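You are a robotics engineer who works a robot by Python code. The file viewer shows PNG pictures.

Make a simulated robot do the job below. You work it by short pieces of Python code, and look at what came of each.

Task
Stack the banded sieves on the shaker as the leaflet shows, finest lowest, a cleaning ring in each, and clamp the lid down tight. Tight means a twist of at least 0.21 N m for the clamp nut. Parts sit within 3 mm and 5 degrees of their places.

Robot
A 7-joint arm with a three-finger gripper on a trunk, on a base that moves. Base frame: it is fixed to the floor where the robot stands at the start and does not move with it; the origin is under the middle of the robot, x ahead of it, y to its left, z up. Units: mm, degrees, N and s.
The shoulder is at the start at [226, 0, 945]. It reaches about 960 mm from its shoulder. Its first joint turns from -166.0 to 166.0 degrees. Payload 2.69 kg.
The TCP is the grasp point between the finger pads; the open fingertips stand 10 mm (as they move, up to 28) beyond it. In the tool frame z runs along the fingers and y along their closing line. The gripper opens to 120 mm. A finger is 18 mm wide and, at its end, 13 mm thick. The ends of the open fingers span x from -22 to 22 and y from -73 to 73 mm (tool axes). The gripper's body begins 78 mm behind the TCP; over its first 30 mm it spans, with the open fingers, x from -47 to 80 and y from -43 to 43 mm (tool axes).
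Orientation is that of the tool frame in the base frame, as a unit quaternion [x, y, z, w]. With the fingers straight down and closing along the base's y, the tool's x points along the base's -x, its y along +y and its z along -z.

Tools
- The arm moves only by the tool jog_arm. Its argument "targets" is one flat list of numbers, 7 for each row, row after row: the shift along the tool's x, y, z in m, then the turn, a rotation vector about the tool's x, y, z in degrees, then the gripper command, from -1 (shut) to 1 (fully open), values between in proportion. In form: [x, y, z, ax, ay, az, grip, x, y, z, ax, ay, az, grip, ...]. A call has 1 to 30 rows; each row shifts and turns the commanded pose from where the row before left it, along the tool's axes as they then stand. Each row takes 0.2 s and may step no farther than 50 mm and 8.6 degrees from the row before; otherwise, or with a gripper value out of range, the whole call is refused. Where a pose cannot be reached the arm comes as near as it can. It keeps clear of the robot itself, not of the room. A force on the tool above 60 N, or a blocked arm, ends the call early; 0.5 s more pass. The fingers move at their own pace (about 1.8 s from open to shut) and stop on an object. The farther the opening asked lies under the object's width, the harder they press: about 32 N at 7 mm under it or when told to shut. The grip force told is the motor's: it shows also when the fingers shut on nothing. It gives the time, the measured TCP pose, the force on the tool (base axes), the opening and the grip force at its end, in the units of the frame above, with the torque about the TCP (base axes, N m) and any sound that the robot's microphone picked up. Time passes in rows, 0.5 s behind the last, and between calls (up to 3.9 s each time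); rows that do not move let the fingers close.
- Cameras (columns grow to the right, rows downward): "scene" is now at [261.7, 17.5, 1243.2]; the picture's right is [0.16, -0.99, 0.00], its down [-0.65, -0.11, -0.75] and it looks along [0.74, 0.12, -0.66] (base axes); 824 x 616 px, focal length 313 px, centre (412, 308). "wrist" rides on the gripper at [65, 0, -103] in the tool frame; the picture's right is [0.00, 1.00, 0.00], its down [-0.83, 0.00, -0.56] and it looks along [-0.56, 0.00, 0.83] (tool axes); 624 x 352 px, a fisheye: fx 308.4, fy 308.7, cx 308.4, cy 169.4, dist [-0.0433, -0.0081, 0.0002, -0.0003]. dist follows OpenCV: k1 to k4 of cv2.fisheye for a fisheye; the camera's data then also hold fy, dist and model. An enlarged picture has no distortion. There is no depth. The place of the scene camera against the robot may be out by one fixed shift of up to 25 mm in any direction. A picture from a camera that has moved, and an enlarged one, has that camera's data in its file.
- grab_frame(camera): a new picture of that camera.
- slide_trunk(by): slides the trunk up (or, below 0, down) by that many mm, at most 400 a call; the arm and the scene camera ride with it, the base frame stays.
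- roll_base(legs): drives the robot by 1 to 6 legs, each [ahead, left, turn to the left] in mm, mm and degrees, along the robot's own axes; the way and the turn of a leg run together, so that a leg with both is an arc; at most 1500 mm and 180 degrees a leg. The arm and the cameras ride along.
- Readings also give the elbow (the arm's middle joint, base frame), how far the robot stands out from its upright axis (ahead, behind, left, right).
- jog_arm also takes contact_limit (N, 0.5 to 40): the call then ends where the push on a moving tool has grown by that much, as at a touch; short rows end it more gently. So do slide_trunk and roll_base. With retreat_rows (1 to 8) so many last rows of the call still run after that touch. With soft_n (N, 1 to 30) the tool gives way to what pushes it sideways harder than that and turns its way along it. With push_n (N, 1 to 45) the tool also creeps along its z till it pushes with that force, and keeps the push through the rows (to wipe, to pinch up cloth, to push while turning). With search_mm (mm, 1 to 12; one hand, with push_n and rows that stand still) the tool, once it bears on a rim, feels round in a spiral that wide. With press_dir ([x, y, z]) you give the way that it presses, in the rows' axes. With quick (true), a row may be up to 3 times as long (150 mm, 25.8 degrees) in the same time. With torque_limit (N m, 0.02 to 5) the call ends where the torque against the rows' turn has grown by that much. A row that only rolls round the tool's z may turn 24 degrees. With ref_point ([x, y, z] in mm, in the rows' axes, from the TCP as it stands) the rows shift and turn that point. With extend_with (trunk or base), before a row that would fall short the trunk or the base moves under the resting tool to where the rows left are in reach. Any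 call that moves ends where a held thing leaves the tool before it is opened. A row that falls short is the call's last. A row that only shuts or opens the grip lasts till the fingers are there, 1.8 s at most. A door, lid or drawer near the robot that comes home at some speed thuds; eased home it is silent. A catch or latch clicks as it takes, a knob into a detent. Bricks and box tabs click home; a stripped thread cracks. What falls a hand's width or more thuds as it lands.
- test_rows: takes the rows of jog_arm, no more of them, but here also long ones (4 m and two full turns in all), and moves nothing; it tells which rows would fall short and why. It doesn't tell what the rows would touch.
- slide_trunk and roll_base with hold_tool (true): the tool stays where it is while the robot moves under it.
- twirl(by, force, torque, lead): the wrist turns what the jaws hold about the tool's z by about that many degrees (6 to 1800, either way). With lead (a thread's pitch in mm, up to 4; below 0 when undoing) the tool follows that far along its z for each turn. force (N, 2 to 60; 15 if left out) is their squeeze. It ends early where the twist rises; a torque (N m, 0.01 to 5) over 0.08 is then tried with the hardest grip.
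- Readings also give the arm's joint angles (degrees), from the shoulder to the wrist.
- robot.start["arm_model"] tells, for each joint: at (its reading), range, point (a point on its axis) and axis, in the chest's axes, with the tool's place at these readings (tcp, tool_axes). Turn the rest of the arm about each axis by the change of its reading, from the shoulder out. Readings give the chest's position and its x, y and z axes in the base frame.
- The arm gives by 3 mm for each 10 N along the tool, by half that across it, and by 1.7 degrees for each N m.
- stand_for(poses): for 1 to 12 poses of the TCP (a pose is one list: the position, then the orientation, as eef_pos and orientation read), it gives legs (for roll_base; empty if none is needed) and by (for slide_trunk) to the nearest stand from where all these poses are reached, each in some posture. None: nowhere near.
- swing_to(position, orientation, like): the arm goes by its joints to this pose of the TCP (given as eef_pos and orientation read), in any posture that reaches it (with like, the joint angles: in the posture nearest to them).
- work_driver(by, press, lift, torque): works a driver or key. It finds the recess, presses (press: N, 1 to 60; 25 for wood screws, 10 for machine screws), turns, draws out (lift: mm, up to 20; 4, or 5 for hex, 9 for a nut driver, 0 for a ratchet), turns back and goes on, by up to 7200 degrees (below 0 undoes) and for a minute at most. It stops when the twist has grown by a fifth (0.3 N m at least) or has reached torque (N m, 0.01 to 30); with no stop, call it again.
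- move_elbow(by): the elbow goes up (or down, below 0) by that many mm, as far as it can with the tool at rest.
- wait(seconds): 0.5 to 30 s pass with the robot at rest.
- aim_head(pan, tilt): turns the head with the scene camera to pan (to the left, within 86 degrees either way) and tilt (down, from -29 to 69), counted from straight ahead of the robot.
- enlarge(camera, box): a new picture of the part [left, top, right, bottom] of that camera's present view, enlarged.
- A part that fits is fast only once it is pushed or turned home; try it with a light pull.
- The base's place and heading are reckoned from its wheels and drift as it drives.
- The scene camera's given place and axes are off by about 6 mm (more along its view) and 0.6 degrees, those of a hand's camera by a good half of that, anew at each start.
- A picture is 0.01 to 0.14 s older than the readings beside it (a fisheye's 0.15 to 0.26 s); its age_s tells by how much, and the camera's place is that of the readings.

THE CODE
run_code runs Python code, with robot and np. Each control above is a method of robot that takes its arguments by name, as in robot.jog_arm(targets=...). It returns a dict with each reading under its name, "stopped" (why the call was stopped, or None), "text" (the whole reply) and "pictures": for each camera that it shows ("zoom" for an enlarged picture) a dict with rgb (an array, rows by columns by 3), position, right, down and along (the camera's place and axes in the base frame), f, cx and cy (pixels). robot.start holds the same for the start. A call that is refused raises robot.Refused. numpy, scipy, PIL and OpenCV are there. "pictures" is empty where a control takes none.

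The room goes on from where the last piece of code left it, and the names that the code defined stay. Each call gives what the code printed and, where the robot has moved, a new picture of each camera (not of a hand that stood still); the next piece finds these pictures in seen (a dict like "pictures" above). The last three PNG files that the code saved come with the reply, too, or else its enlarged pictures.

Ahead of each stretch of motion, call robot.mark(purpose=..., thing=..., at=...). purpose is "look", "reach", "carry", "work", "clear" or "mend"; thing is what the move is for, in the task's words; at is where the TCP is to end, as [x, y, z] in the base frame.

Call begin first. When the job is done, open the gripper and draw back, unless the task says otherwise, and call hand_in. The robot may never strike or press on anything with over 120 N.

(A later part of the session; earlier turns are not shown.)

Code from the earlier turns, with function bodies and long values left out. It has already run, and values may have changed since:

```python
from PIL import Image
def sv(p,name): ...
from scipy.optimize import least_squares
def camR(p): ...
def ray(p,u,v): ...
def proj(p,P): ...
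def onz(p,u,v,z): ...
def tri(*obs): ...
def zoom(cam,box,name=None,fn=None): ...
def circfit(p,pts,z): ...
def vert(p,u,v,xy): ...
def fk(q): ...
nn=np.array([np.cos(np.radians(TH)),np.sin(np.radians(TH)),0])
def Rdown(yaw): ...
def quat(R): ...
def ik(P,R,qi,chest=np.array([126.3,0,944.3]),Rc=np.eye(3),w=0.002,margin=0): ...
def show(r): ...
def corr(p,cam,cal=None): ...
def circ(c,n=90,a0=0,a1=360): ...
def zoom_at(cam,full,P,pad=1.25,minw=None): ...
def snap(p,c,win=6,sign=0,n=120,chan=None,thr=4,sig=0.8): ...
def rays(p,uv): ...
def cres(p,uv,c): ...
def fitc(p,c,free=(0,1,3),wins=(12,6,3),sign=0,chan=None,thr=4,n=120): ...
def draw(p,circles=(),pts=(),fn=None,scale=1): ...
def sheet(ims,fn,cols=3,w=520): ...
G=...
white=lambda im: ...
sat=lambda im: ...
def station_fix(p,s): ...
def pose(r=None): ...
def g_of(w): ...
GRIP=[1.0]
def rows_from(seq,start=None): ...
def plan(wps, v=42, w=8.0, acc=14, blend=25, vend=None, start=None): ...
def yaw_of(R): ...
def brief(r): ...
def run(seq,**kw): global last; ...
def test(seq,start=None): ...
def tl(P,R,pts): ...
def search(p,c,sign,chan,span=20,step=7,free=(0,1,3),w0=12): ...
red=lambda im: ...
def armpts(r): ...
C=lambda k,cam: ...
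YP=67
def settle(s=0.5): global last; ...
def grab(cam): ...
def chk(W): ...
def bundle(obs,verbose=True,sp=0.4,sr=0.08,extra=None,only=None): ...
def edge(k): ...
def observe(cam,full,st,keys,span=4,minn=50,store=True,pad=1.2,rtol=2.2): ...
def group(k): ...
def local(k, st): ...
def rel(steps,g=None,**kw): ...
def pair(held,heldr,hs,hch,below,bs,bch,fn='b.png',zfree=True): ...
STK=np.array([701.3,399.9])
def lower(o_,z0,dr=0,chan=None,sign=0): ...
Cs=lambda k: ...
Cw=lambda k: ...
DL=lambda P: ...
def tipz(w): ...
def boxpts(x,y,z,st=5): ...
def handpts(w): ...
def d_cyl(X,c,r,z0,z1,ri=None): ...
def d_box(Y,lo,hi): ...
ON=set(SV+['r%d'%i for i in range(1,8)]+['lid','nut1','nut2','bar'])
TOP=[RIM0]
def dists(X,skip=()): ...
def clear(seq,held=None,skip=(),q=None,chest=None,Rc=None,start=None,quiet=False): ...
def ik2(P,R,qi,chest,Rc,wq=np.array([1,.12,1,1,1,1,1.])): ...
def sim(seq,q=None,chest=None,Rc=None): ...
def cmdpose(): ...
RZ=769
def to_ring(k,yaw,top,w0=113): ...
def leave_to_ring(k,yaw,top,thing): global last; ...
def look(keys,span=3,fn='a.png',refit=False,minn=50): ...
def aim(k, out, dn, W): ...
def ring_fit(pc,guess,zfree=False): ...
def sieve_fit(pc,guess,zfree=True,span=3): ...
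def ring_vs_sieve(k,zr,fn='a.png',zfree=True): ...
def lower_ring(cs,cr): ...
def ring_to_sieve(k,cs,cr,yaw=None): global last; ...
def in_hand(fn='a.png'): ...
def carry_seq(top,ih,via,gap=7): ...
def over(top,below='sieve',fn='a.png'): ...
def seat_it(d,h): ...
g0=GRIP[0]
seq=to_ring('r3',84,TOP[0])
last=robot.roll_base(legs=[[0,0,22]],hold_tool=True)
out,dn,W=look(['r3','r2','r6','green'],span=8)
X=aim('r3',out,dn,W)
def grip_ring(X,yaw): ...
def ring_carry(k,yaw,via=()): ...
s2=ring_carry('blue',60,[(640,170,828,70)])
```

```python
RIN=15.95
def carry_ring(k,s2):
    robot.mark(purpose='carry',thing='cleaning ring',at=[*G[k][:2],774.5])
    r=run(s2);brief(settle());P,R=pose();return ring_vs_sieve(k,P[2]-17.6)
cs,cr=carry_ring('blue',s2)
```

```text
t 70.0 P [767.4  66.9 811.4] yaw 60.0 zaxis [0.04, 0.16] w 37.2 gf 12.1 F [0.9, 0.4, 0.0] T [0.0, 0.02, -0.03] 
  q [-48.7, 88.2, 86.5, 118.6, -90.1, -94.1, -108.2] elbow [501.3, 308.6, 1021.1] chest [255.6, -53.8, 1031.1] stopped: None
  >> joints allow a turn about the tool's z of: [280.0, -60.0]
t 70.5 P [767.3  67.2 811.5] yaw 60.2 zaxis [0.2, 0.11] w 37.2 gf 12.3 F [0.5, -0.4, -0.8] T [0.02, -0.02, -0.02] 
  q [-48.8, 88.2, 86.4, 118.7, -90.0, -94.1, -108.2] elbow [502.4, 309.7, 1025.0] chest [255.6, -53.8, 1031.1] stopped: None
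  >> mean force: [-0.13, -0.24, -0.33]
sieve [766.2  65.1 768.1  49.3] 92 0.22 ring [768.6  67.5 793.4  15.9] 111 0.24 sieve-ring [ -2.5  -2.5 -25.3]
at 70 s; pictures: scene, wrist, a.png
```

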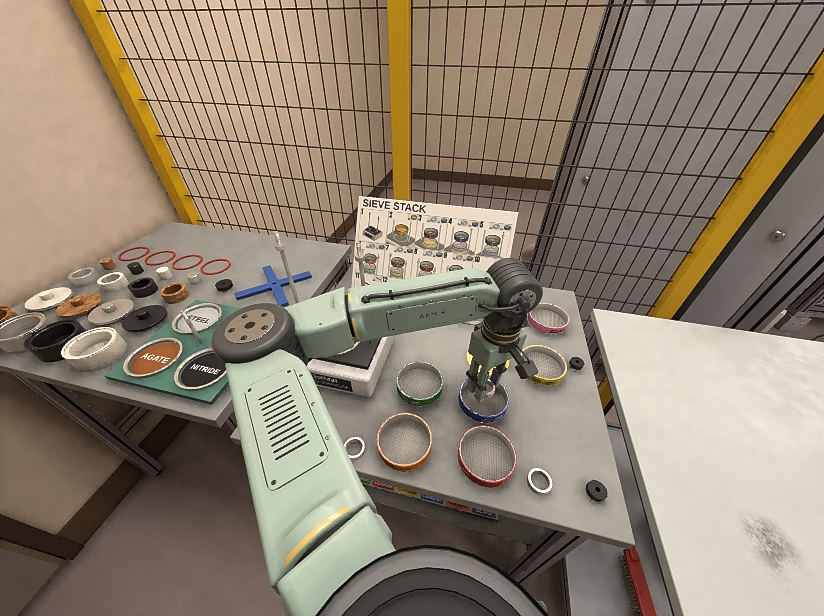

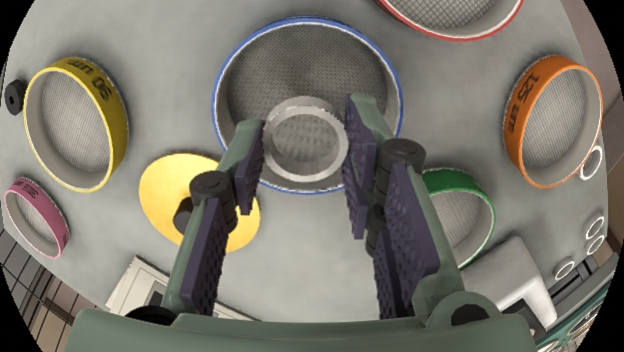

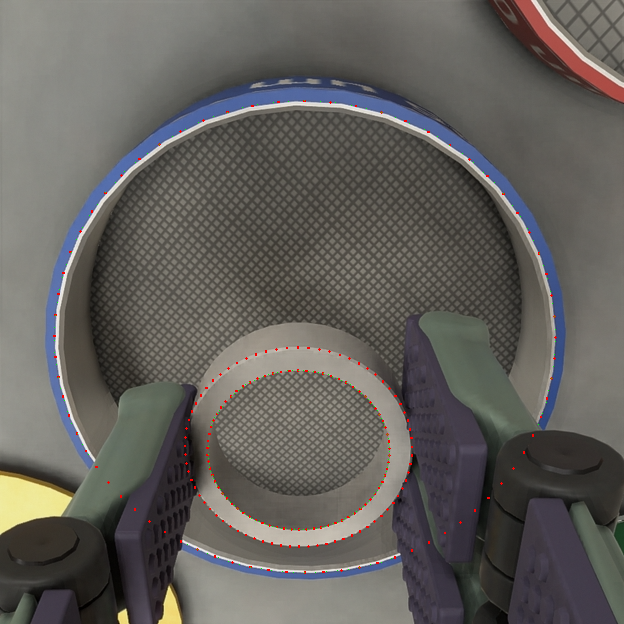

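```python
r=lower_ring(cs,cr);brief(settle())
cs,cr=ring_vs_sieve('blue',756)
```

```text
t 73.2 P [763.9  64.2 776. ] yaw 60.2 zaxis [0.2, 0.11] w 37.2 gf 12.2 F [0.2, -0.1, -0.3] T [-0.01, 0.03, 0.0] 
  q [-49.0, 85.2, 90.4, 119.4, -85.5, -92.1, -108.7] elbow [499.0, 310.8, 998.5] chest [255.5, -53.8, 1031.1] stopped: stopped in row 7: the force on the tool changed by as much as was asked; the commanded pose now lies on the row's line, as far along as the tool got
  >> joints allow a turn about the tool's z of: [280.0, -60.0]
  >> stopped in row 7: the force on the tool changed by as much as was asked; the commanded pose now lies on the row's line, as far along as the tool got
t 73.7 P [763.9  64.1 776. ] yaw 60.2 zaxis [0.2, 0.11] w 37.2 gf 12.1 F [0.2, -0.3, 0.2] T [-0.06, -0.03, 0.01] 
  q [-49.0, 85.2, 90.4, 119.4, -85.5, -92.1, -108.7] elbow [499.0, 310.8, 998.5] chest [255.6, -53.8, 1031.1] stopped: None
  >> mean force: [0.1, -0.19, 0.59]
sieve [765.5  65.6 768.6  49.3] 83 0.22 ring [764.8  64.7 757.4  15.9] 120 0.12 sieve-ring [ 0.7  0.9 11.2]
at 74 s; pictures: scene, wrist, a.png
```

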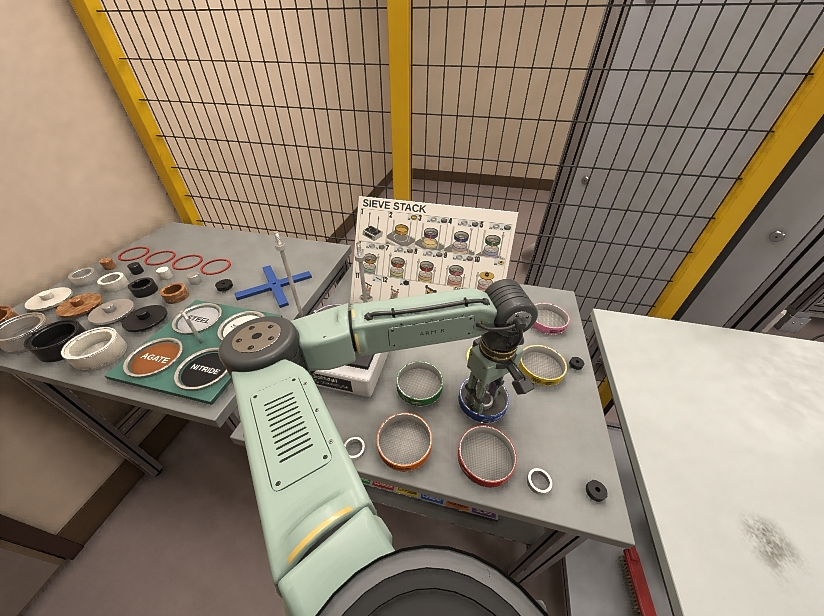

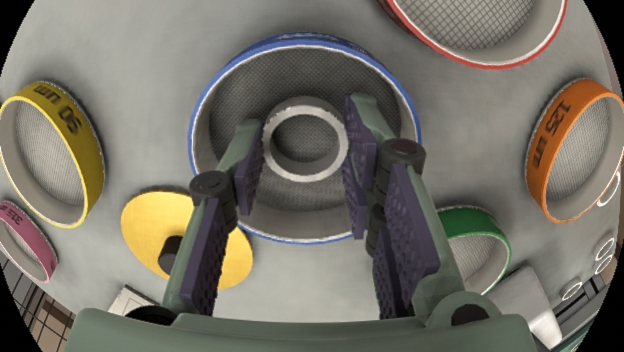

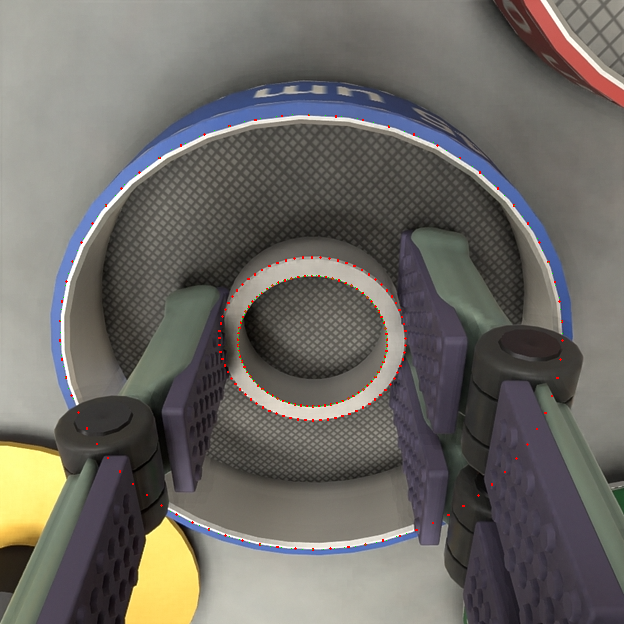

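```python
ring_to_sieve('blue',cs,cr)
brief(settle());ih=in_hand()
ON.discard('blue')
seq=carry_seq(TOP[0],ih,[(640,215,900,64)])
clear(seq,held=(100,51.5,(ih[2],ih[2]+29)));test(seq)
```

```text
t 76.6 P [764.1  65.1 805.8] yaw 60.2 zaxis [0.2, 0.11] w 120.2 gf 0.2 F [0.0, -1.0, -0.2] T [0.0, -0.02, 0.04] 
  q [-48.9, 86.9, 86.6, 119.5, -88.9, -94.5, -108.7] elbow [498.1, 310.1, 1015.6] chest [255.6, -53.8, 1031.1] stopped: None
  >> mean force: [0.01, -0.12, -0.11]
  >> joints allow a turn about the tool's z of: [280.0, -60.0]
t 78.8 P [764.3  63.4 771.3] yaw 60.2 zaxis [0.2, 0.11] w 101.3 gf 31.4 F [0.0, -0.2, -0.8] T [-0.02, 0.01, -0.01] 
  q [-49.0, 84.4, 91.1, 119.3, -84.5, -91.8, -108.6] elbow [500.3, 308.0, 999.5] chest [255.7, -54.1, 1034.2] stopped: None
  >> mean force: [0.29, -0.06, 0.41]
  >> joints allow a turn about the tool's z of: [280.0, -70.0]
t 79.3 P [764.3  63.4 771.3] yaw 60.2 zaxis [0.2, 0.11] w 101.3 gf 31.1 F [-0.2, -0.7, 0.5] T [-0.03, 0.02, 0.04] 
  q [-49.0, 84.4, 91.1, 119.3, -84.5, -91.8, -108.6] elbow [500.3, 308.0, 999.5] chest [255.7, -54.1, 1034.2] stopped: None
  >> mean force: [0.16, 0.06, 0.32]
sieve in tool [-0.7  0.4  3.1] 120 0.21 sieve-ring [ 0.5  0.3 11.5] 120 0.07
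17 rows; hand [('stack', (7.4, 16)), ('rodR', (12.1, 15)), ('rodL', (13.8, 15)), ('red', (15.9, 1)), ('lid', (19.4, 0))] 
   arm [('rodL', (59, 16)), ('rodR', (65, 16)), ('stack', (143, 0))] ikerr 0.1 end q [ -70.    84.8   67.7   90.4  -84.6 -112.3  -63.5] elbow [ 369.8  343.6 1015.1]
17 rows: every row is in reach
at 79 s; pictures: scene, wrist, a.png
```

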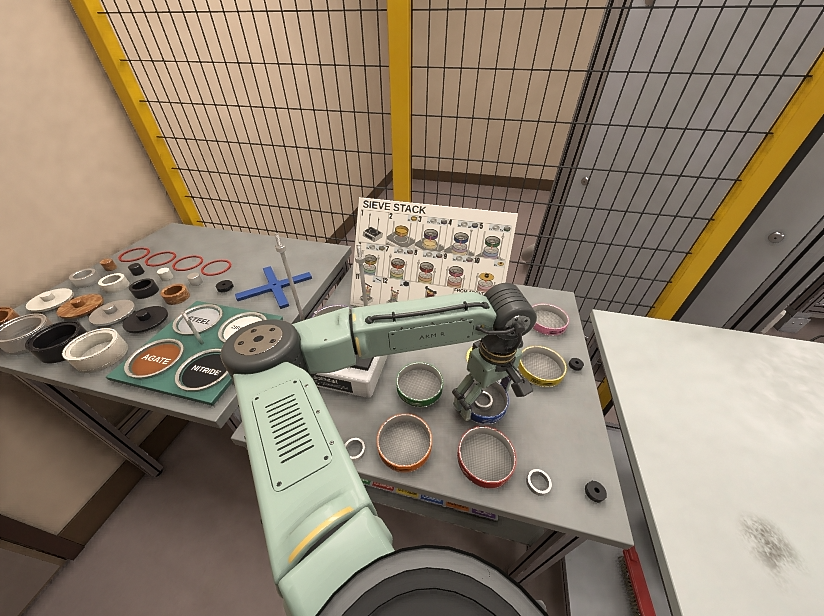

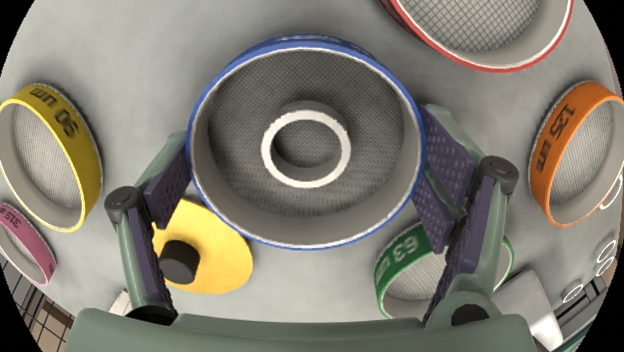

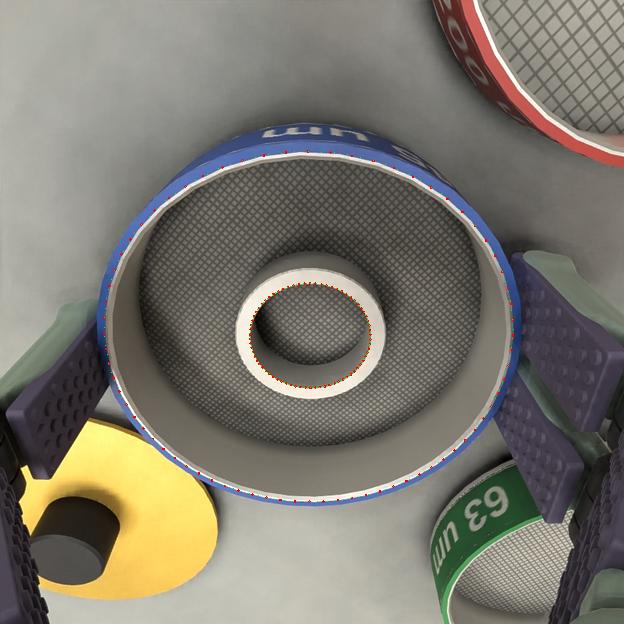

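```python
robot.mark(purpose='carry',thing='blue sieve',at=[*STK,TOP[0]+26+ih[2]])
r=run(seq);brief(settle())
def fit_arc(pc,c,az,half,sign,chan,wins=(8,4,3),free=(0,1),thr=3):
    c=np.array(c,float);free=list(free)
    for w in wins:
        uv=snap(pc,c,w,sign,n=720,chan=chan,thr=thr)
        if len(uv)<8: return c,uv,99
        d=rays(pc,uv);o=pc['position'];X=o+d*((c[2]-o[2])/d[:,2])[:,None]
        a=(np.degrees(np.arctan2(X[:,1]-c[1],X[:,0]-c[0]))-az+180)%360-180;uv=uv[np.abs(a)<half]
        if len(uv)<8: return c,uv,99
        def f(x):
            cc=c.copy();cc[free]=x;return cres(pc,uv,cc)
        c[free]=least_squares(f,c[free],loss='cauchy',f_scale=max(w/5,1.)).x
    e=cres(pc,uv,c);k=np.abs(e)<2
    return c,uv[k],float(np.sqrt(np.mean(e[k]**2)))
def over(top,fn='a.png'):
    P,R=pose();p=zoom('wrist',[160,0,455,295]);pc=corr(p,'wrist');az=yaw_of(R)+180
    cs,uvs,es=sieve_fit(pc,P+[0,0,-3])
    co,uvo,eo=fit_arc(pc,[*cs[:3],51.6],az+180,70,-1,sat,free=(3,));print('held outer r',round(co[3],2),len(uvo))
    p2=zoom('wrist',[205,0,410,110]);pc=corr(p2,'wrist');res={}
    res['seat']=fit_arc(pc,[*STK,822.1,55.55],az,60,-1,white,wins=(14,6,3))
    c=res['seat'][0]
    res['rim_out']=fit_arc(pc,[c[0]-.2,c[1]+.5,top,ROUT],az,38,-1,lambda im:im.mean(2),wins=(6,4,3),thr=2)
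    for k,(c,uv,e) in res.items(): print(k,c,len(uv),round(e,2),'minus held',c[:3]-cs[:3])
    im=draw(pc,[v[0] for v in res.values()],np.concatenate([v[1] for v in res.values()]),None,scale=2);im.crop((0,250,1248,850)).save(fn)
    return cs,res
ROUT=51.6
cs,res=over(TOP[0])
```

```text
t 83.2 P [701.3 402.5 910.7] yaw 66.7 zaxis [-0.19, -0.13] w 101.3 gf 31.5 F [-0.2, 0.0, -1.4] T [0.02, 0.02, 0.03] 
  q [-73.5, 99.2, 82.9, 89.6, -99.3, -97.4, -62.1] elbow [348.7, 338.6, 1093.2] chest [254.9, -54.1, 1033.4] stopped: None
  >> joints allow a turn about the tool's z of: [230.0, -110.0]
t 83.7 P [702.7 401.3 910.5] yaw 66.7 zaxis [-0.19, -0.13] w 101.3 gf 31.5 F [-0.5, -0.6, -0.4] T [0.01, 0.03, -0.04] 
  q [-73.5, 99.2, 82.8, 89.5, -99.3, -97.5, -62.2] elbow [348.7, 338.6, 1093.2] chest [254.8, -54.2, 1033.4] stopped: None
  >> mean force: [-0.01, -0.19, -0.87]
held outer r 50.9 280
seat [701.6 398.8 822.1  55.5] 240 0.72 minus held [ -0.   -4.9 -85.4]
rim_out [701.1 400.1 873.5  51.6] 105 0.74 minus held [ -0.6  -3.6 -34. ]
at 84 s; pictures: scene, wrist, a.png
```

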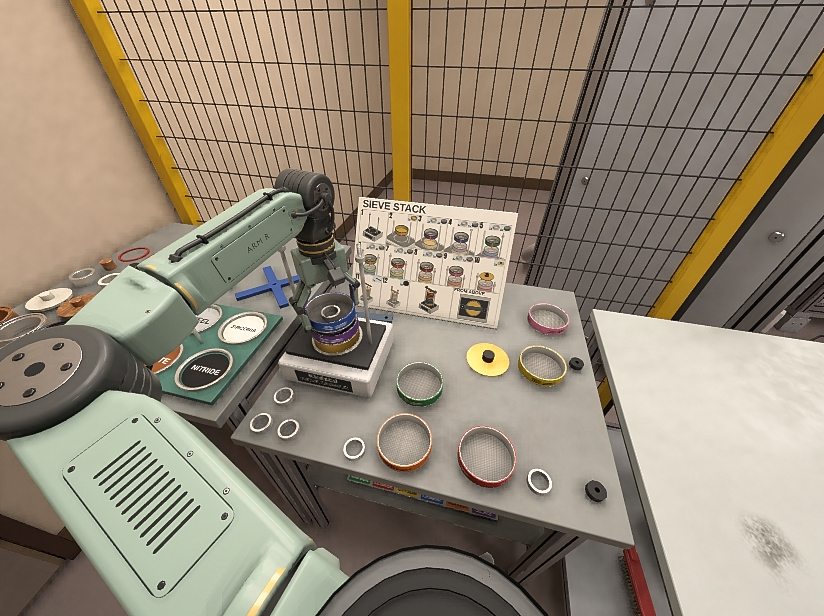

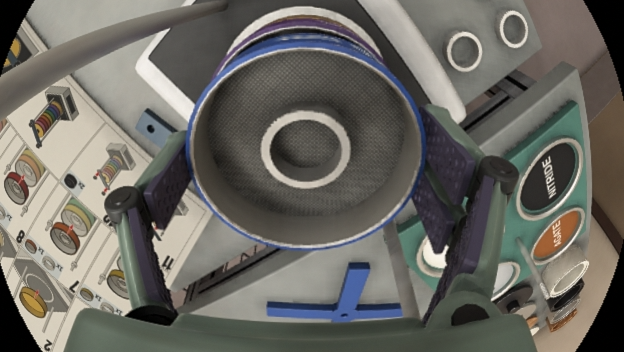

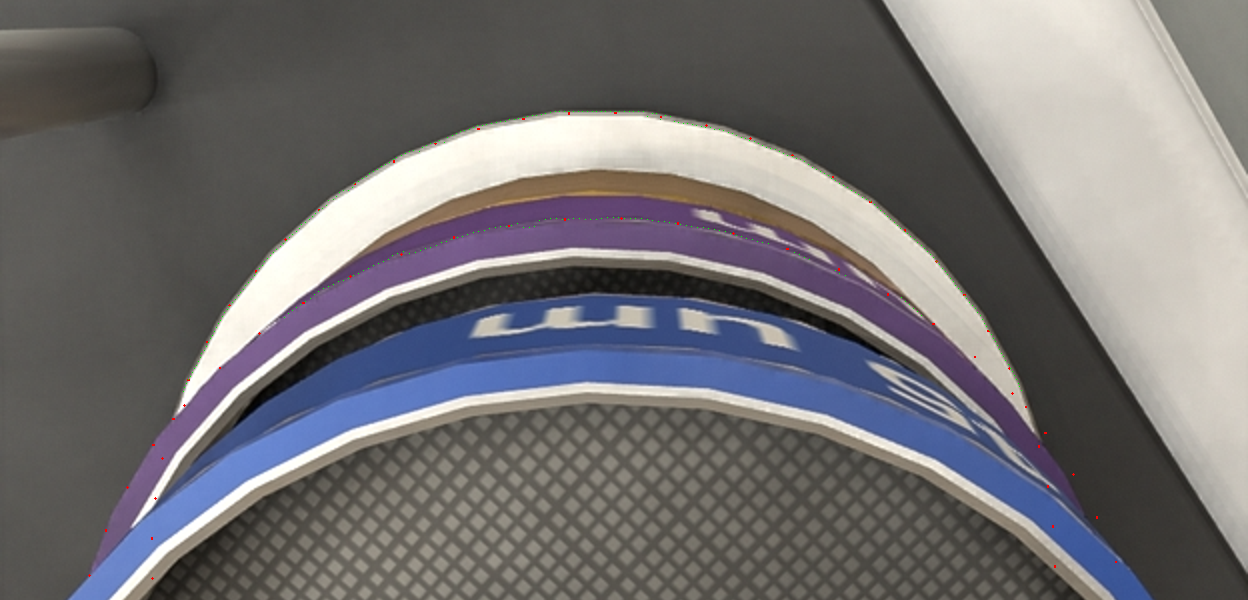

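```python
def over(top,fn='a.png',half=40):
    P,R=pose();p=zoom('wrist',[160,0,455,295]);pc=corr(p,'wrist');az=yaw_of(R)+180
    cs,uvs,es=sieve_fit(pc,P+[0,0,-3])
    p2=zoom('wrist',[205,0,410,110]);pc=corr(p2,'wrist');res={}
    res['seat']=fit_arc(pc,[*STK,822.1,55.55],az,60,-1,white,wins=(14,6,3))
    c=res['seat'][0]
    if half: res['rim']=fit_arc(pc,[c[0]-.2,c[1]+.6,top,49.33],az,half,-1,white,wins=(7,4,3),thr=6)
    res['heldarc']=fit_arc(pc,cs,az,40,-1,white,wins=(7,4,3),thr=6)
    for k,(c,uv,e) in res.items(): print(k,c,len(uv),round(e,2),'minus held',c[:3]-cs[:3])
    im=draw(pc,[v[0] for v in res.values()],np.concatenate([v[1] for v in res.values()]),None,scale=2);im.crop((0,250,1248,850)).save(fn)
    return cs,res
cs,res=over(TOP[0])
```

```text
seat [701.6 398.8 822.1  55.5] 240 0.73 minus held [ -0.   -4.9 -85.4]
rim [701.5 399.7 873.5  49.3] 160 0.31 minus held [ -0.1  -4.  -34. ]
heldarc [701.7 403.9 907.5  49.3] 160 0.4 minus held [0.1 0.1 0. ]
at 84 s; pictures: a.png
```

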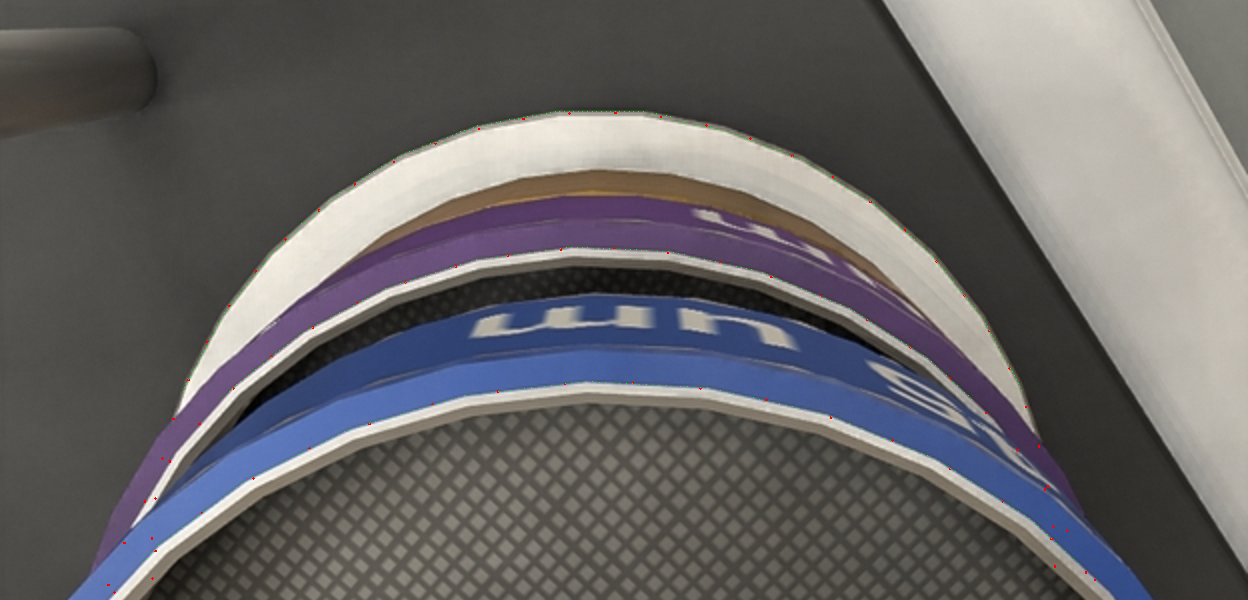

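```python
def seat_it(d,h):
    a=max(0,min(2.5,h-6.5))
    return rel([(d[0],d[1],-a),(0,0,-(h-a-3)),(0,0,-2),(0,0,-1.5),(0,0,-1.5),(0,0,-1.2),(0,0,-1),(0,0,-1)],contact_limit=6)
def seated_check(top):
    brief(settle());cs,res=over(top,half=0);ih=in_hand('b.png')
    S=grab('scene');p=zoom_at('scene',S,np.r_[circ([*STK,top+26,55]),circ([*STK,max(822,top-50),55])]);sv(p,'c.png')
    sheet([Image.open('b.png'),Image.open('c.png')],'b.png',2,700);import os;os.remove('c.png');os.remove('a.png')
    print('rim z',cs[2]);return cs
r=seat_it((-0.1,-4.2),8.2);cs=seated_check(TOP[0])
```

```text
t 85.4 P [702.3 396.5 900.3] yaw 66.7 zaxis [-0.06, 0.1] w 101.3 gf 31.8 F [-0.4, 0.1, 3.9] T [0.02, -0.07, 0.0] 
  q [-73.8, 98.3, 83.2, 91.0, -98.5, -96.7, -63.2] elbow [347.5, 339.2, 1088.5] chest [254.5, -54.4, 1033.6] stopped: None
  >> joints allow a turn about the tool's z of: [230.0, -110.0]
t 85.9 P [702.3 396.5 900.3] yaw 66.7 zaxis [-0.06, 0.1] w 101.3 gf 31.8 F [0.3, 0.3, 4.4] T [0.01, -0.09, -0.01] 
  q [-73.8, 98.3, 83.2, 91.0, -98.5, -96.7, -63.2] elbow [347.5, 339.2, 1088.5] chest [254.6, -54.4, 1033.5] stopped: None
  >> mean force: [-0.31, -0.11, 4.59]
seat [701.8 398.7 822.1  55.5] 236 0.96 minus held [ -0.5   0.4 -75.6]
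heldarc [702.3 398.4 897.7  49.3] 160 0.38 minus held [0.  0.1 0. ]
sieve in tool [-0.6  0.2  3.1] 120 0.23 sieve-ring [ 0.3  0.3 11.5] 120 0.08
rim z 897.672605470655
at 86 s; pictures: scene, wrist, b.png
```

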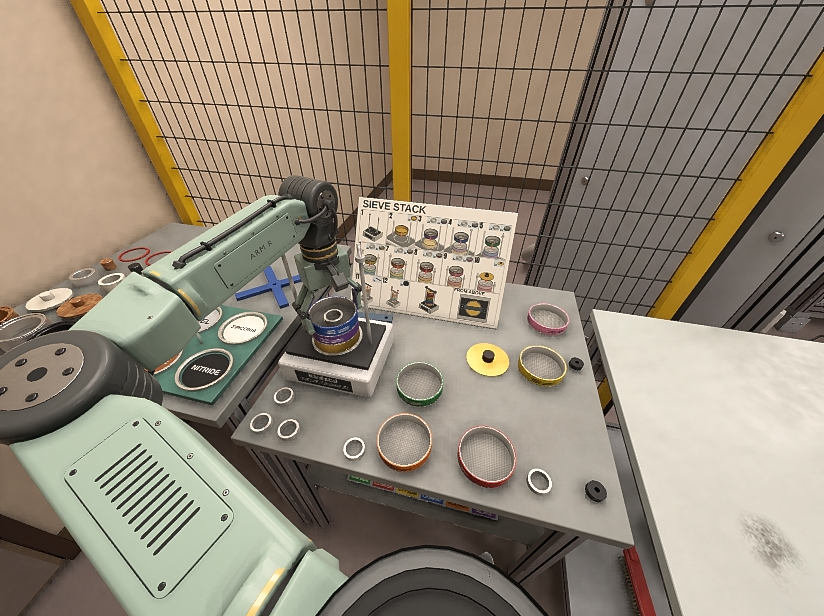

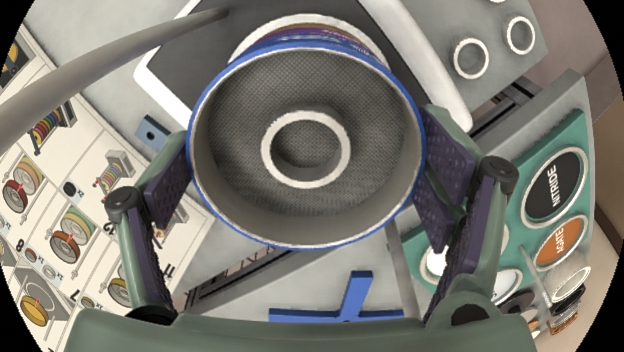

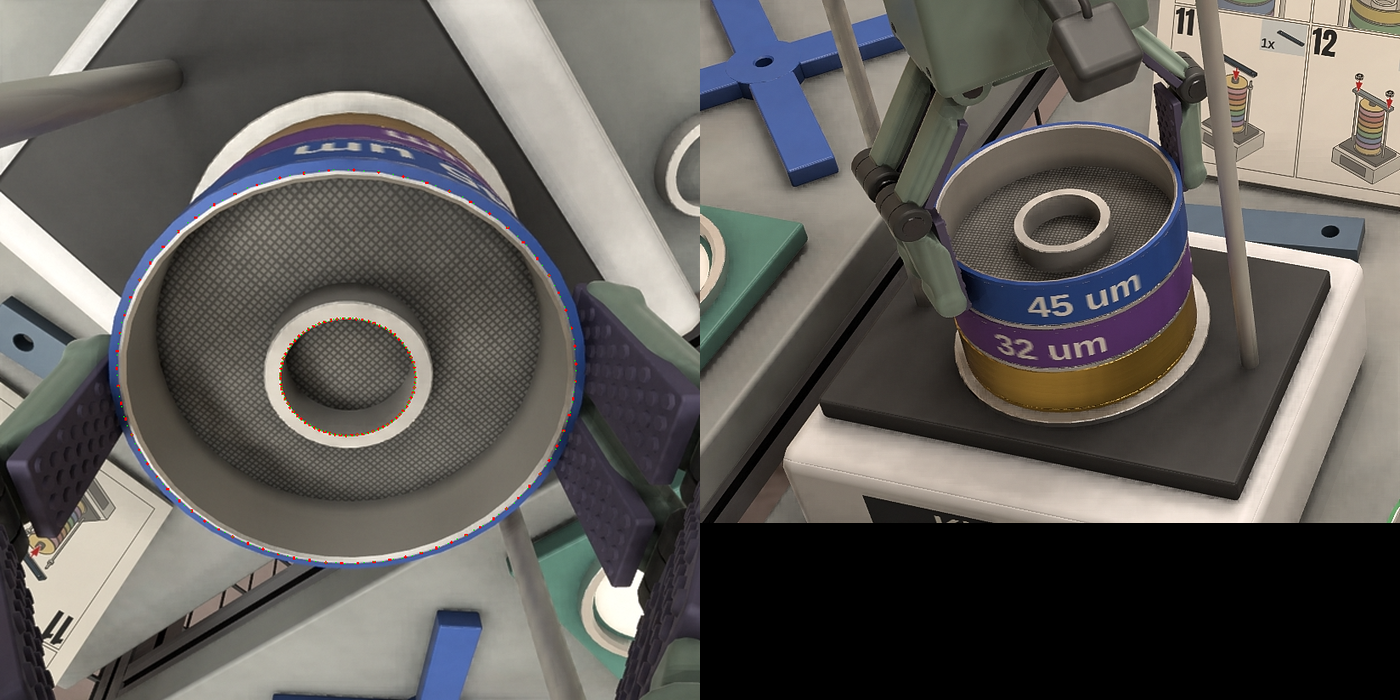

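```python
def next_ring(k,yaw,thing,others=()):
    g0=GRIP[0];seq=to_ring(k,yaw,TOP[0]);GRIP[0]=g0
    clear(seq[1:],start=seq[0][:2])
    t=robot.test_rows(targets=rows_from(seq[1:],cmdpose()))['text'];print(t);assert t.startswith('every row')
    leave_to_ring(k,yaw,TOP[0],thing);brief(settle())
    out,dn,W=look([k,*others]);return aim(k,out,dn,W)
TOP[0]=898.2
X=next_ring('r2',82,'blue sieve')
```

```text
13 rows; hand [('stack', (2.8, 0)), ('rodR', (9.7, 2)), ('rodL', (16.1, 2)), ('r2', (23.5, 12)), ('r1', (25.4, 12))] 
   arm [('rodR', (64, 0)), ('rodL', (65, 0)), ('stack', (159, 12))] ikerr 0.1 end q [-106.    98.    94.3  120.7  -94.7  -82.3  -74.3] elbow [ 156.7  286.4 1080.8]
every row is in reach
t 90.1 P [505.  368.3 800.5] yaw 82.1 zaxis [-0.02, -0.32] w 56.1 gf 0.1 F [0.6, -0.1, 0.6] T [-0.02, 0.01, -0.02] 
  q [-106.5, 88.7, 89.5, 120.7, -89.4, -91.1, -74.6] elbow [154.4, 288.2, 1031.8] chest [255.0, -54.3, 1036.6] stopped: None
  >> joints allow a turn about the tool's z of: [240.0, -90.0]
t 90.6 P [505.1 368.1 800.5] yaw 82.1 zaxis [-0.02, -0.32] w 56.1 gf 0.0 F [0.4, 0.7, 0.2] T [0.01, 0.01, -0.03] 
  q [-106.4, 88.7, 89.5, 120.7, -89.4, -91.1, -74.6] elbow [149.7, 290.1, 1028.1] chest [255.0, -54.3, 1036.6] stopped: None
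  >> mean force: [0.39, -0.23, -0.15]
r2 wrist [506.4 370.  750.7  19.9] was [505.9 369.2 750.7  19.9] 108 0.25 
cam - reading [ 0.1  1.2 -0.7]
r2 seen [506.4 369.5 750.9] map [505.9 369.2 750.7]
at 91 s; pictures: scene, wrist, a.png
```

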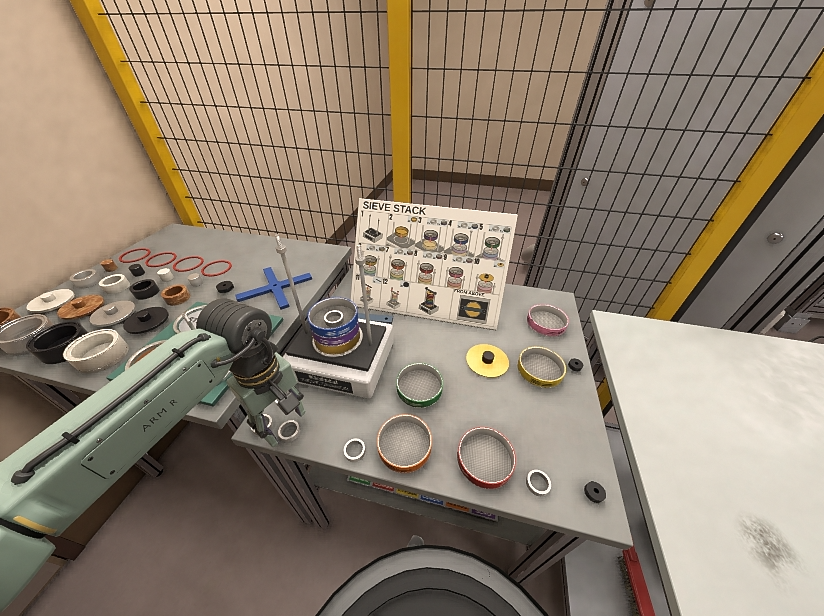

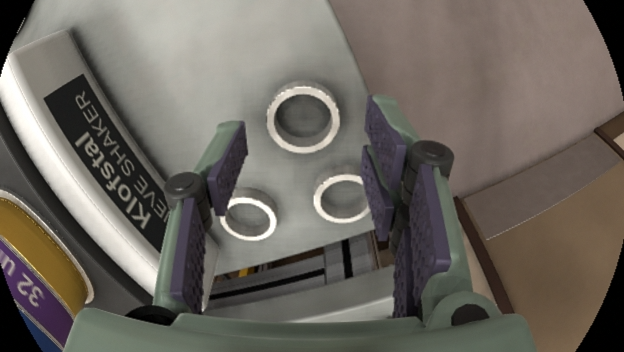

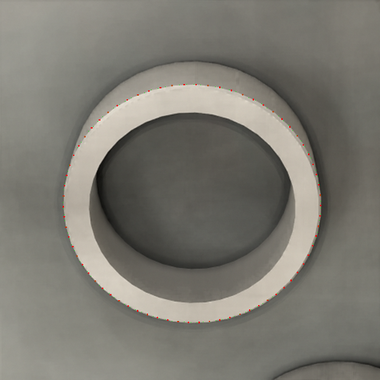

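```python
def fetch(X,ring,yaw,k,yk,via):
    r=grip_ring(X,yaw);ON.discard(ring);assert 35<r['width']<42
    s2=ring_carry(k,yk,via);clear(s2,held=(39,20,(18,30)))
    t=robot.test_rows(targets=rows_from(s2))['text'];print(t);assert t.startswith('every row')
    return carry_ring(k,s2)
cs,cr=fetch(X,'r2',82,'green',65,[(620,215,828,72)])
```

```text
t 92.8 P [507.3 371.  768.9] yaw 82.1 zaxis [-0.06, 0.25] w 37.4 gf 12.4 F [0.5, 0.0, 0.5] T [0.01, 0.01, 0.0] 
  q [-106.1, 87.4, 93.3, 120.3, -85.8, -88.4, -74.7] elbow [156.2, 285.9, 1017.1] chest [255.6, -54.1, 1034.1] stopped: None
  >> mean force: [0.01, -0.28, -0.15]
  >> joints allow a turn about the tool's z of: [240.0, -100.0]
12 rows; hand [('r1', (10.3, 0)), ('green', (17.1, 11)), ('shaker', (20.9, 6)), ('orange', (23.9, 9)), ('r6', (39.9, 0))] 
   arm [('rodR', (58, 11)), ('stack', (138, 11)), ('rodL', (147, 1))] ikerr 0.1 end q [-66.   87.6  86.5 116.7 -89.4 -94.3 -93.8] elbow [ 397.3  341.2 1021. ]
every row is in reach
t 95.6 P [727.6 198.9 813. ] yaw 64.8 zaxis [-0.12, 0.19] w 37.4 gf 12.0 F [0.1, -0.2, -0.5] T [0.0, 0.04, 0.0] 
  q [-66.2, 90.5, 88.8, 116.9, -90.8, -90.9, -93.7] elbow [393.9, 342.0, 1043.4] chest [254.6, -55.1, 1038.4] stopped: None
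  >> joints allow a turn about the tool's z of: [260.0, -80.0]
t 96.1 P [727.4 199.4 814.6] yaw 64.8 zaxis [-0.12, 0.19] w 37.4 gf 12.9 F [-0.3, 0.8, 0.0] T [0.01, 0.01, -0.02] 
  q [-66.3, 90.6, 88.6, 116.9, -91.0, -91.1, -93.8] elbow [395.6, 339.9, 1043.5] chest [254.6, -55.1, 1038.4] stopped: None
  >> mean force: [-0.18, 0.01, -0.06]
sieve [729.4 198.7 768.9  49.3] 91 0.19 ring [727.8 197.6 797.1  15.9] 112 0.23 sieve-ring [  1.6   1.2 -28.2]
at 96 s; pictures: scene, wrist, a.png
```

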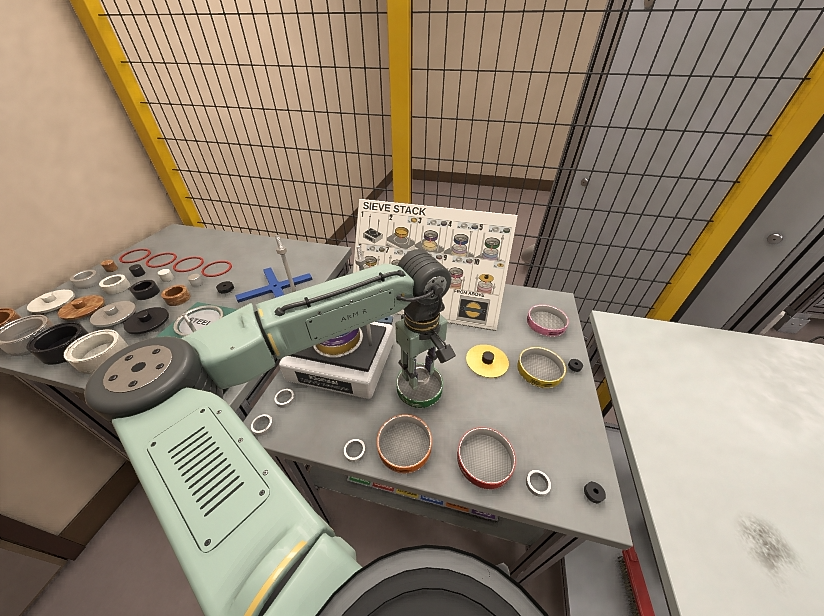

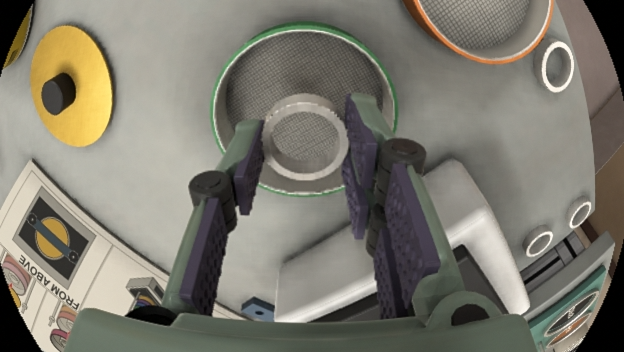

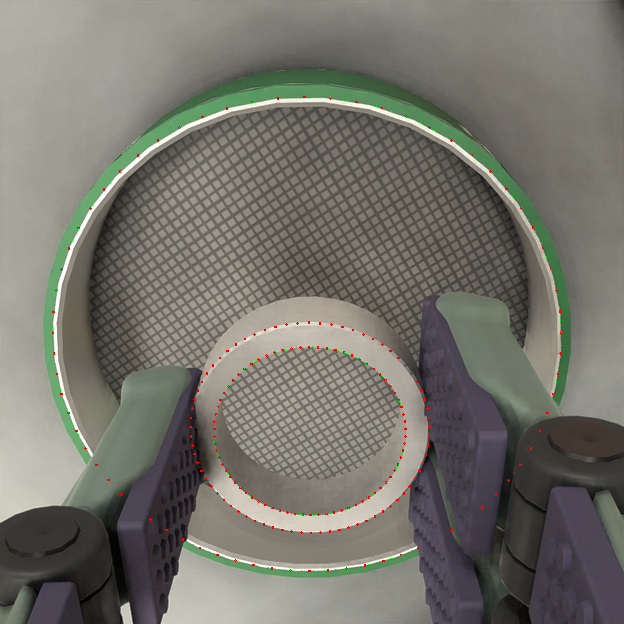

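```python
r=lower_ring(cs,cr);brief(settle())
cs,cr=ring_vs_sieve('green',756)
```

```text
t 98.9 P [729.2 198.8 775.8] yaw 64.8 zaxis [-0.06, 0.1] w 37.3 gf 12.1 F [0.6, 0.7, -0.3] T [0.01, 0.0, 0.0] 
  q [-66.0, 87.3, 92.6, 116.4, -86.3, -88.9, -93.6] elbow [396.6, 343.7, 1020.0] chest [254.5, -55.1, 1038.3] stopped: stopped in row 7: the force on the tool changed by as much as was asked; the commanded pose now lies on the row's line, as far along as the tool got
  >> joints allow a turn about the tool's z of: [260.0, -80.0]
  >> stopped in row 7: the force on the tool changed by as much as was asked; the commanded pose now lies on the row's line, as far along as the tool got
t 99.4 P [730.5 199.1 776.3] yaw 64.8 zaxis [-0.06, 0.1] w 37.3 gf 12.3 F [-0.5, -0.8, -0.2] T [-0.02, 0.01, -0.01] 
  q [-66.0, 87.4, 92.5, 116.4, -86.4, -89.0, -93.6] elbow [397.4, 339.2, 1021.2] chest [254.6, -55.1, 1038.4] stopped: None
  >> mean force: [-0.16, 0.17, -0.07]
sieve [727.7 198.7 768.9  49.3] 83 0.19 ring [728.1 197.7 759.   15.9] 120 0.1 sieve-ring [-0.4  1.   9.9]
at 99 s; pictures: scene, wrist, a.png
```

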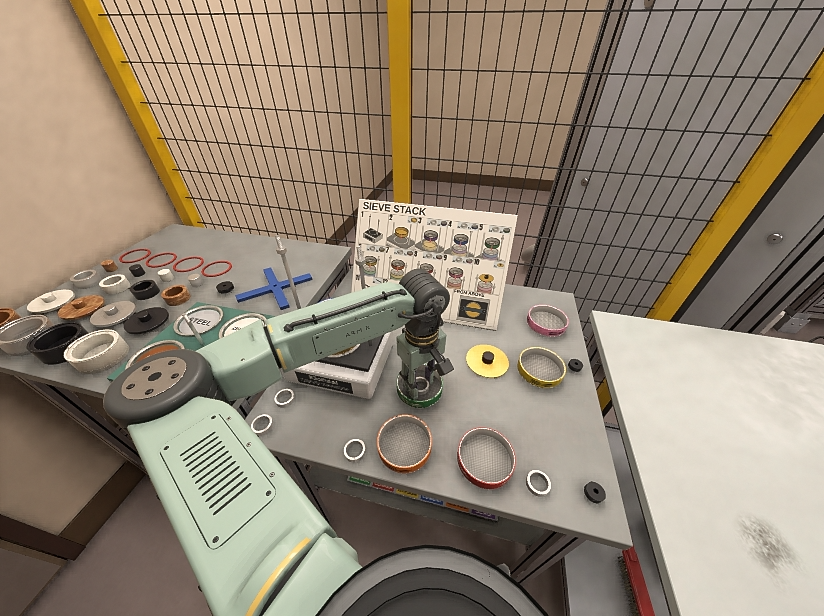

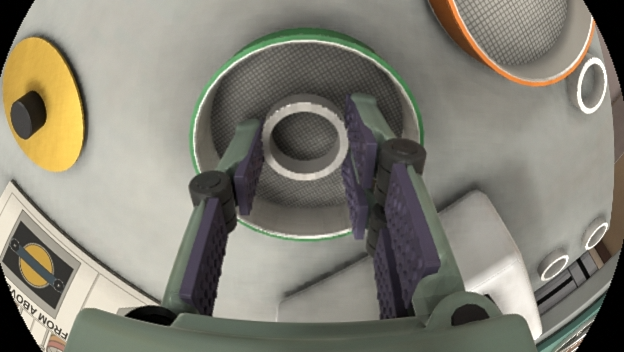

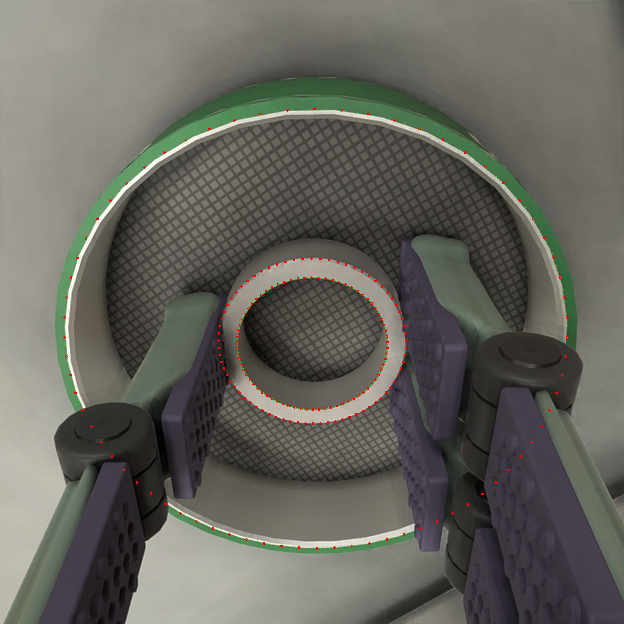

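```python
def ring_to_sieve(k,cs,cr,yaw=None):
    P,R=pose();d=cs[:3]-cr[:3];d[2]=-max(0,11.3-d[2]);d=d if np.linalg.norm(d)>0.6 else np.zeros(3)
    P1=P+d;R2=R if yaw is None else Rdown(yaw)
    robot.mark(purpose='clear',thing='cleaning ring',at=[P1[0],P1[1],805])
    seq=([(P1,R,GRIP[0])] if d.any() else [])+[(P1,R,g_of(48))]
    seq+=[(P1+[0,0,dz],R,g_of(48)) for dz in(6,18,28,31)]
    top=P1+[0,0,31];seq+=[(top,R,g_of(48)),(top,R,1.)]
    st=(top,R);GRIP[0]=1.
    r=run(seq)
    robot.mark(purpose='reach',thing=k+' sieve',at=[P1[0],P1[1],769])
    e=np.array([P1[0],P1[1],P1[2]-6])
    s2=plan([(e,R2,1.,18)],start=st);s2+=[s2[-1],(e,R2,g_of(94))]
    global last
    last=robot.jog_arm(targets=rows_from(s2,start=st));GRIP[0]=s2[-1][2];brief(last)
ring_to_sieve('green',cs,cr)
brief(settle());ih=in_hand()
ON.discard('green')
def carry_seq(top,ih,via,gap=7,lift=55):
    P,R=pose();T=np.r_[STK,0]-Rdown(YP)@np.array([ih[0]+2,ih[1],0]);zh=top+29.4+ih[2]+gap
    F=T-100*nn;M=T-25*nn
    wps=[([P[0],P[1],P[2]+lift],R,None,28)]+[([v[0],v[1],v[2] if len(v)>2 else zh+6],Rdown(v[3] if len(v)>3 else YP),None,42) for v in via]
    wps+=[([F[0],F[1],zh+7],Rdown(YP),None,42),([M[0],M[1],zh+5],None,None,30),([T[0],T[1],zh],None,None,18)]
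    return plan(wps,blend=32,acc=11)
seq=carry_seq(TOP[0],ih,[(630,240,915,66)])
clear(seq,held=(100,51.5,(ih[2],ih[2]+29)));test(seq)
```

```text
t 102.9 P [730.6 199.2 805.5] yaw 64.8 zaxis [0.13, 0.22] w 119.6 gf 0.0 F [0.7, 0.8, 0.2] T [0.0, 0.02, 0.03] 
  q [-66.0, 88.9, 89.0, 116.6, -89.3, -91.4, -93.7] elbow [397.3, 344.4, 1033.1] chest [254.6, -55.1, 1038.3] stopped: None
  >> mean force: [-0.02, 0.09, 0.18]
  >> joints allow a turn about the tool's z of: [260.0, -80.0]
t 105.0 P [729.5 200.7 767.7] yaw 64.8 zaxis [0.04, 0.16] w 100.5 gf 25.4 F [0.4, 0.4, 0.1] T [-0.02, -0.03, 0.06] 
  q [-66.2, 86.7, 93.3, 116.4, -85.4, -88.6, -93.5] elbow [396.4, 341.1, 1014.3] chest [254.6, -55.1, 1038.4] stopped: None
  >> mean force: [-0.1, 0.03, 0.08]
  >> joints allow a turn about the tool's z of: [260.0, -80.0]
t 105.5 P [729.5 200.7 767.7] yaw 64.8 zaxis [0.04, 0.16] w 100.5 gf 25.4 F [0.3, 0.3, 0.2] T [-0.01, 0.0, 0.02] 
  q [-66.2, 86.7, 93.3, 116.4, -85.4, -88.6, -93.5] elbow [396.4, 341.1, 1014.3] chest [254.6, -55.1, 1038.4] stopped: None
  >> mean force: [0.31, -0.08, 0.09]
sieve in tool [ 1.4 -0.3  0.3] 117 0.21 sieve-ring [-0.   0.2 11.5] 120 0.07
15 rows; hand [('stack', (7.4, 14)), ('rodL', (10.3, 13)), ('rodR', (15.5, 13)), ('shaker', (20.0, 3)), ('orange', (27.8, 0))] 
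   arm [('rodR', (58, 1)), ('rodL', (71, 14)), ('stack', (120, 0))] ikerr 0.1 end q [ -69.4   87.3   67.4   88.2  -86.3 -112.4  -62.7] elbow [ 372.4  342.8 1034.9]
15 rows: every row is in reach
at 106 s; pictures: scene, wrist, a.png
```

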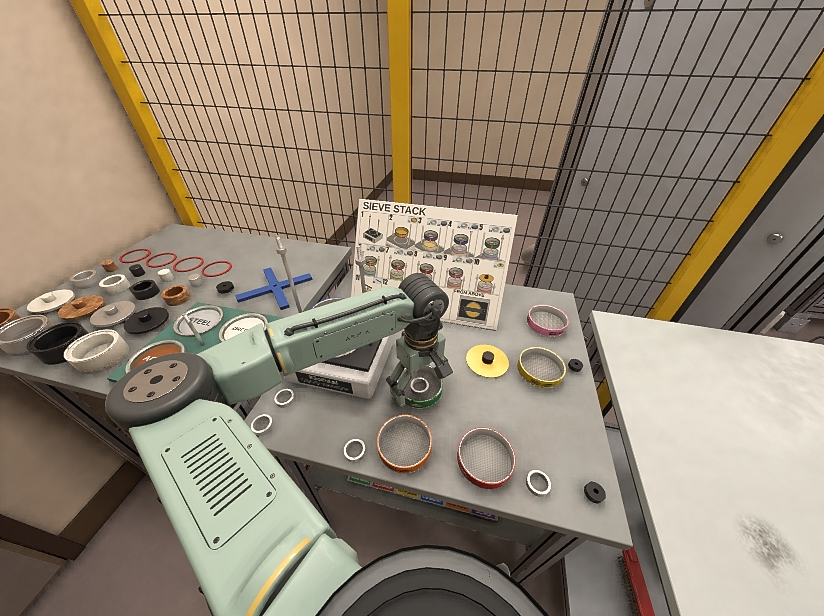

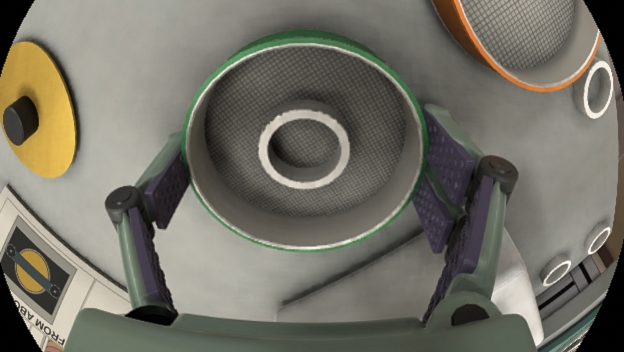

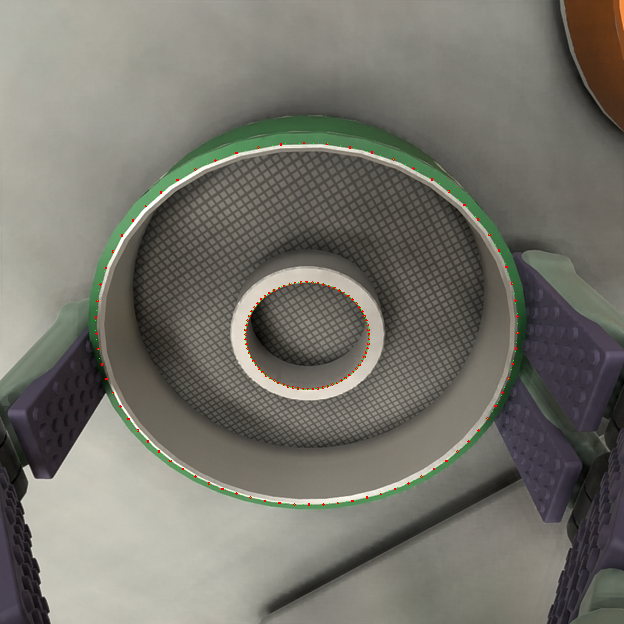

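```python
seq=carry_seq(TOP[0],ih-[1.5,0,0],[(630,240,915,66)])
robot.mark(purpose='carry',thing='green sieve',at=[*STK,TOP[0]+25+ih[2]])
r=run(seq);brief(settle());cs,res=over(TOP[0])
```

```text
t 108.9 P [700.7 402.9 933.2] yaw 67.0 zaxis [0.06, -0.1] w 100.5 gf 25.0 F [0.4, 0.0, -1.6] T [-0.02, -0.01, -0.02] 
  q [-73.3, 99.6, 80.5, 88.6, -99.7, -99.6, -62.2] elbow [352.5, 339.5, 1099.3] chest [254.0, -53.6, 1036.3] stopped: None
  >> joints allow a turn about the tool's z of: [230.0, -110.0]
t 109.4 P [700.7 402.8 932.9] yaw 67.0 zaxis [0.06, -0.1] w 100.5 gf 25.0 F [0.1, -0.2, -0.4] T [0.02, -0.01, 0.01] 
  q [-73.3, 99.6, 80.5, 88.6, -99.7, -99.5, -62.3] elbow [348.7, 339.0, 1101.3] chest [254.0, -53.6, 1036.3] stopped: None
  >> mean force: [-0.58, 0.31, -1.11]
seat [701.9 398.2 822.1  55.5] 232 0.58 minus held [   0.8   -3.7 -111.1]
rim [702.5 398.1 898.2  49.3] 150 0.38 minus held [  1.4  -3.8 -35. ]
heldarc [701.1 402.1 933.2  49.3] 160 0.4 minus held [-0.   0.2  0. ]
at 109 s; pictures: scene, wrist, a.png
```

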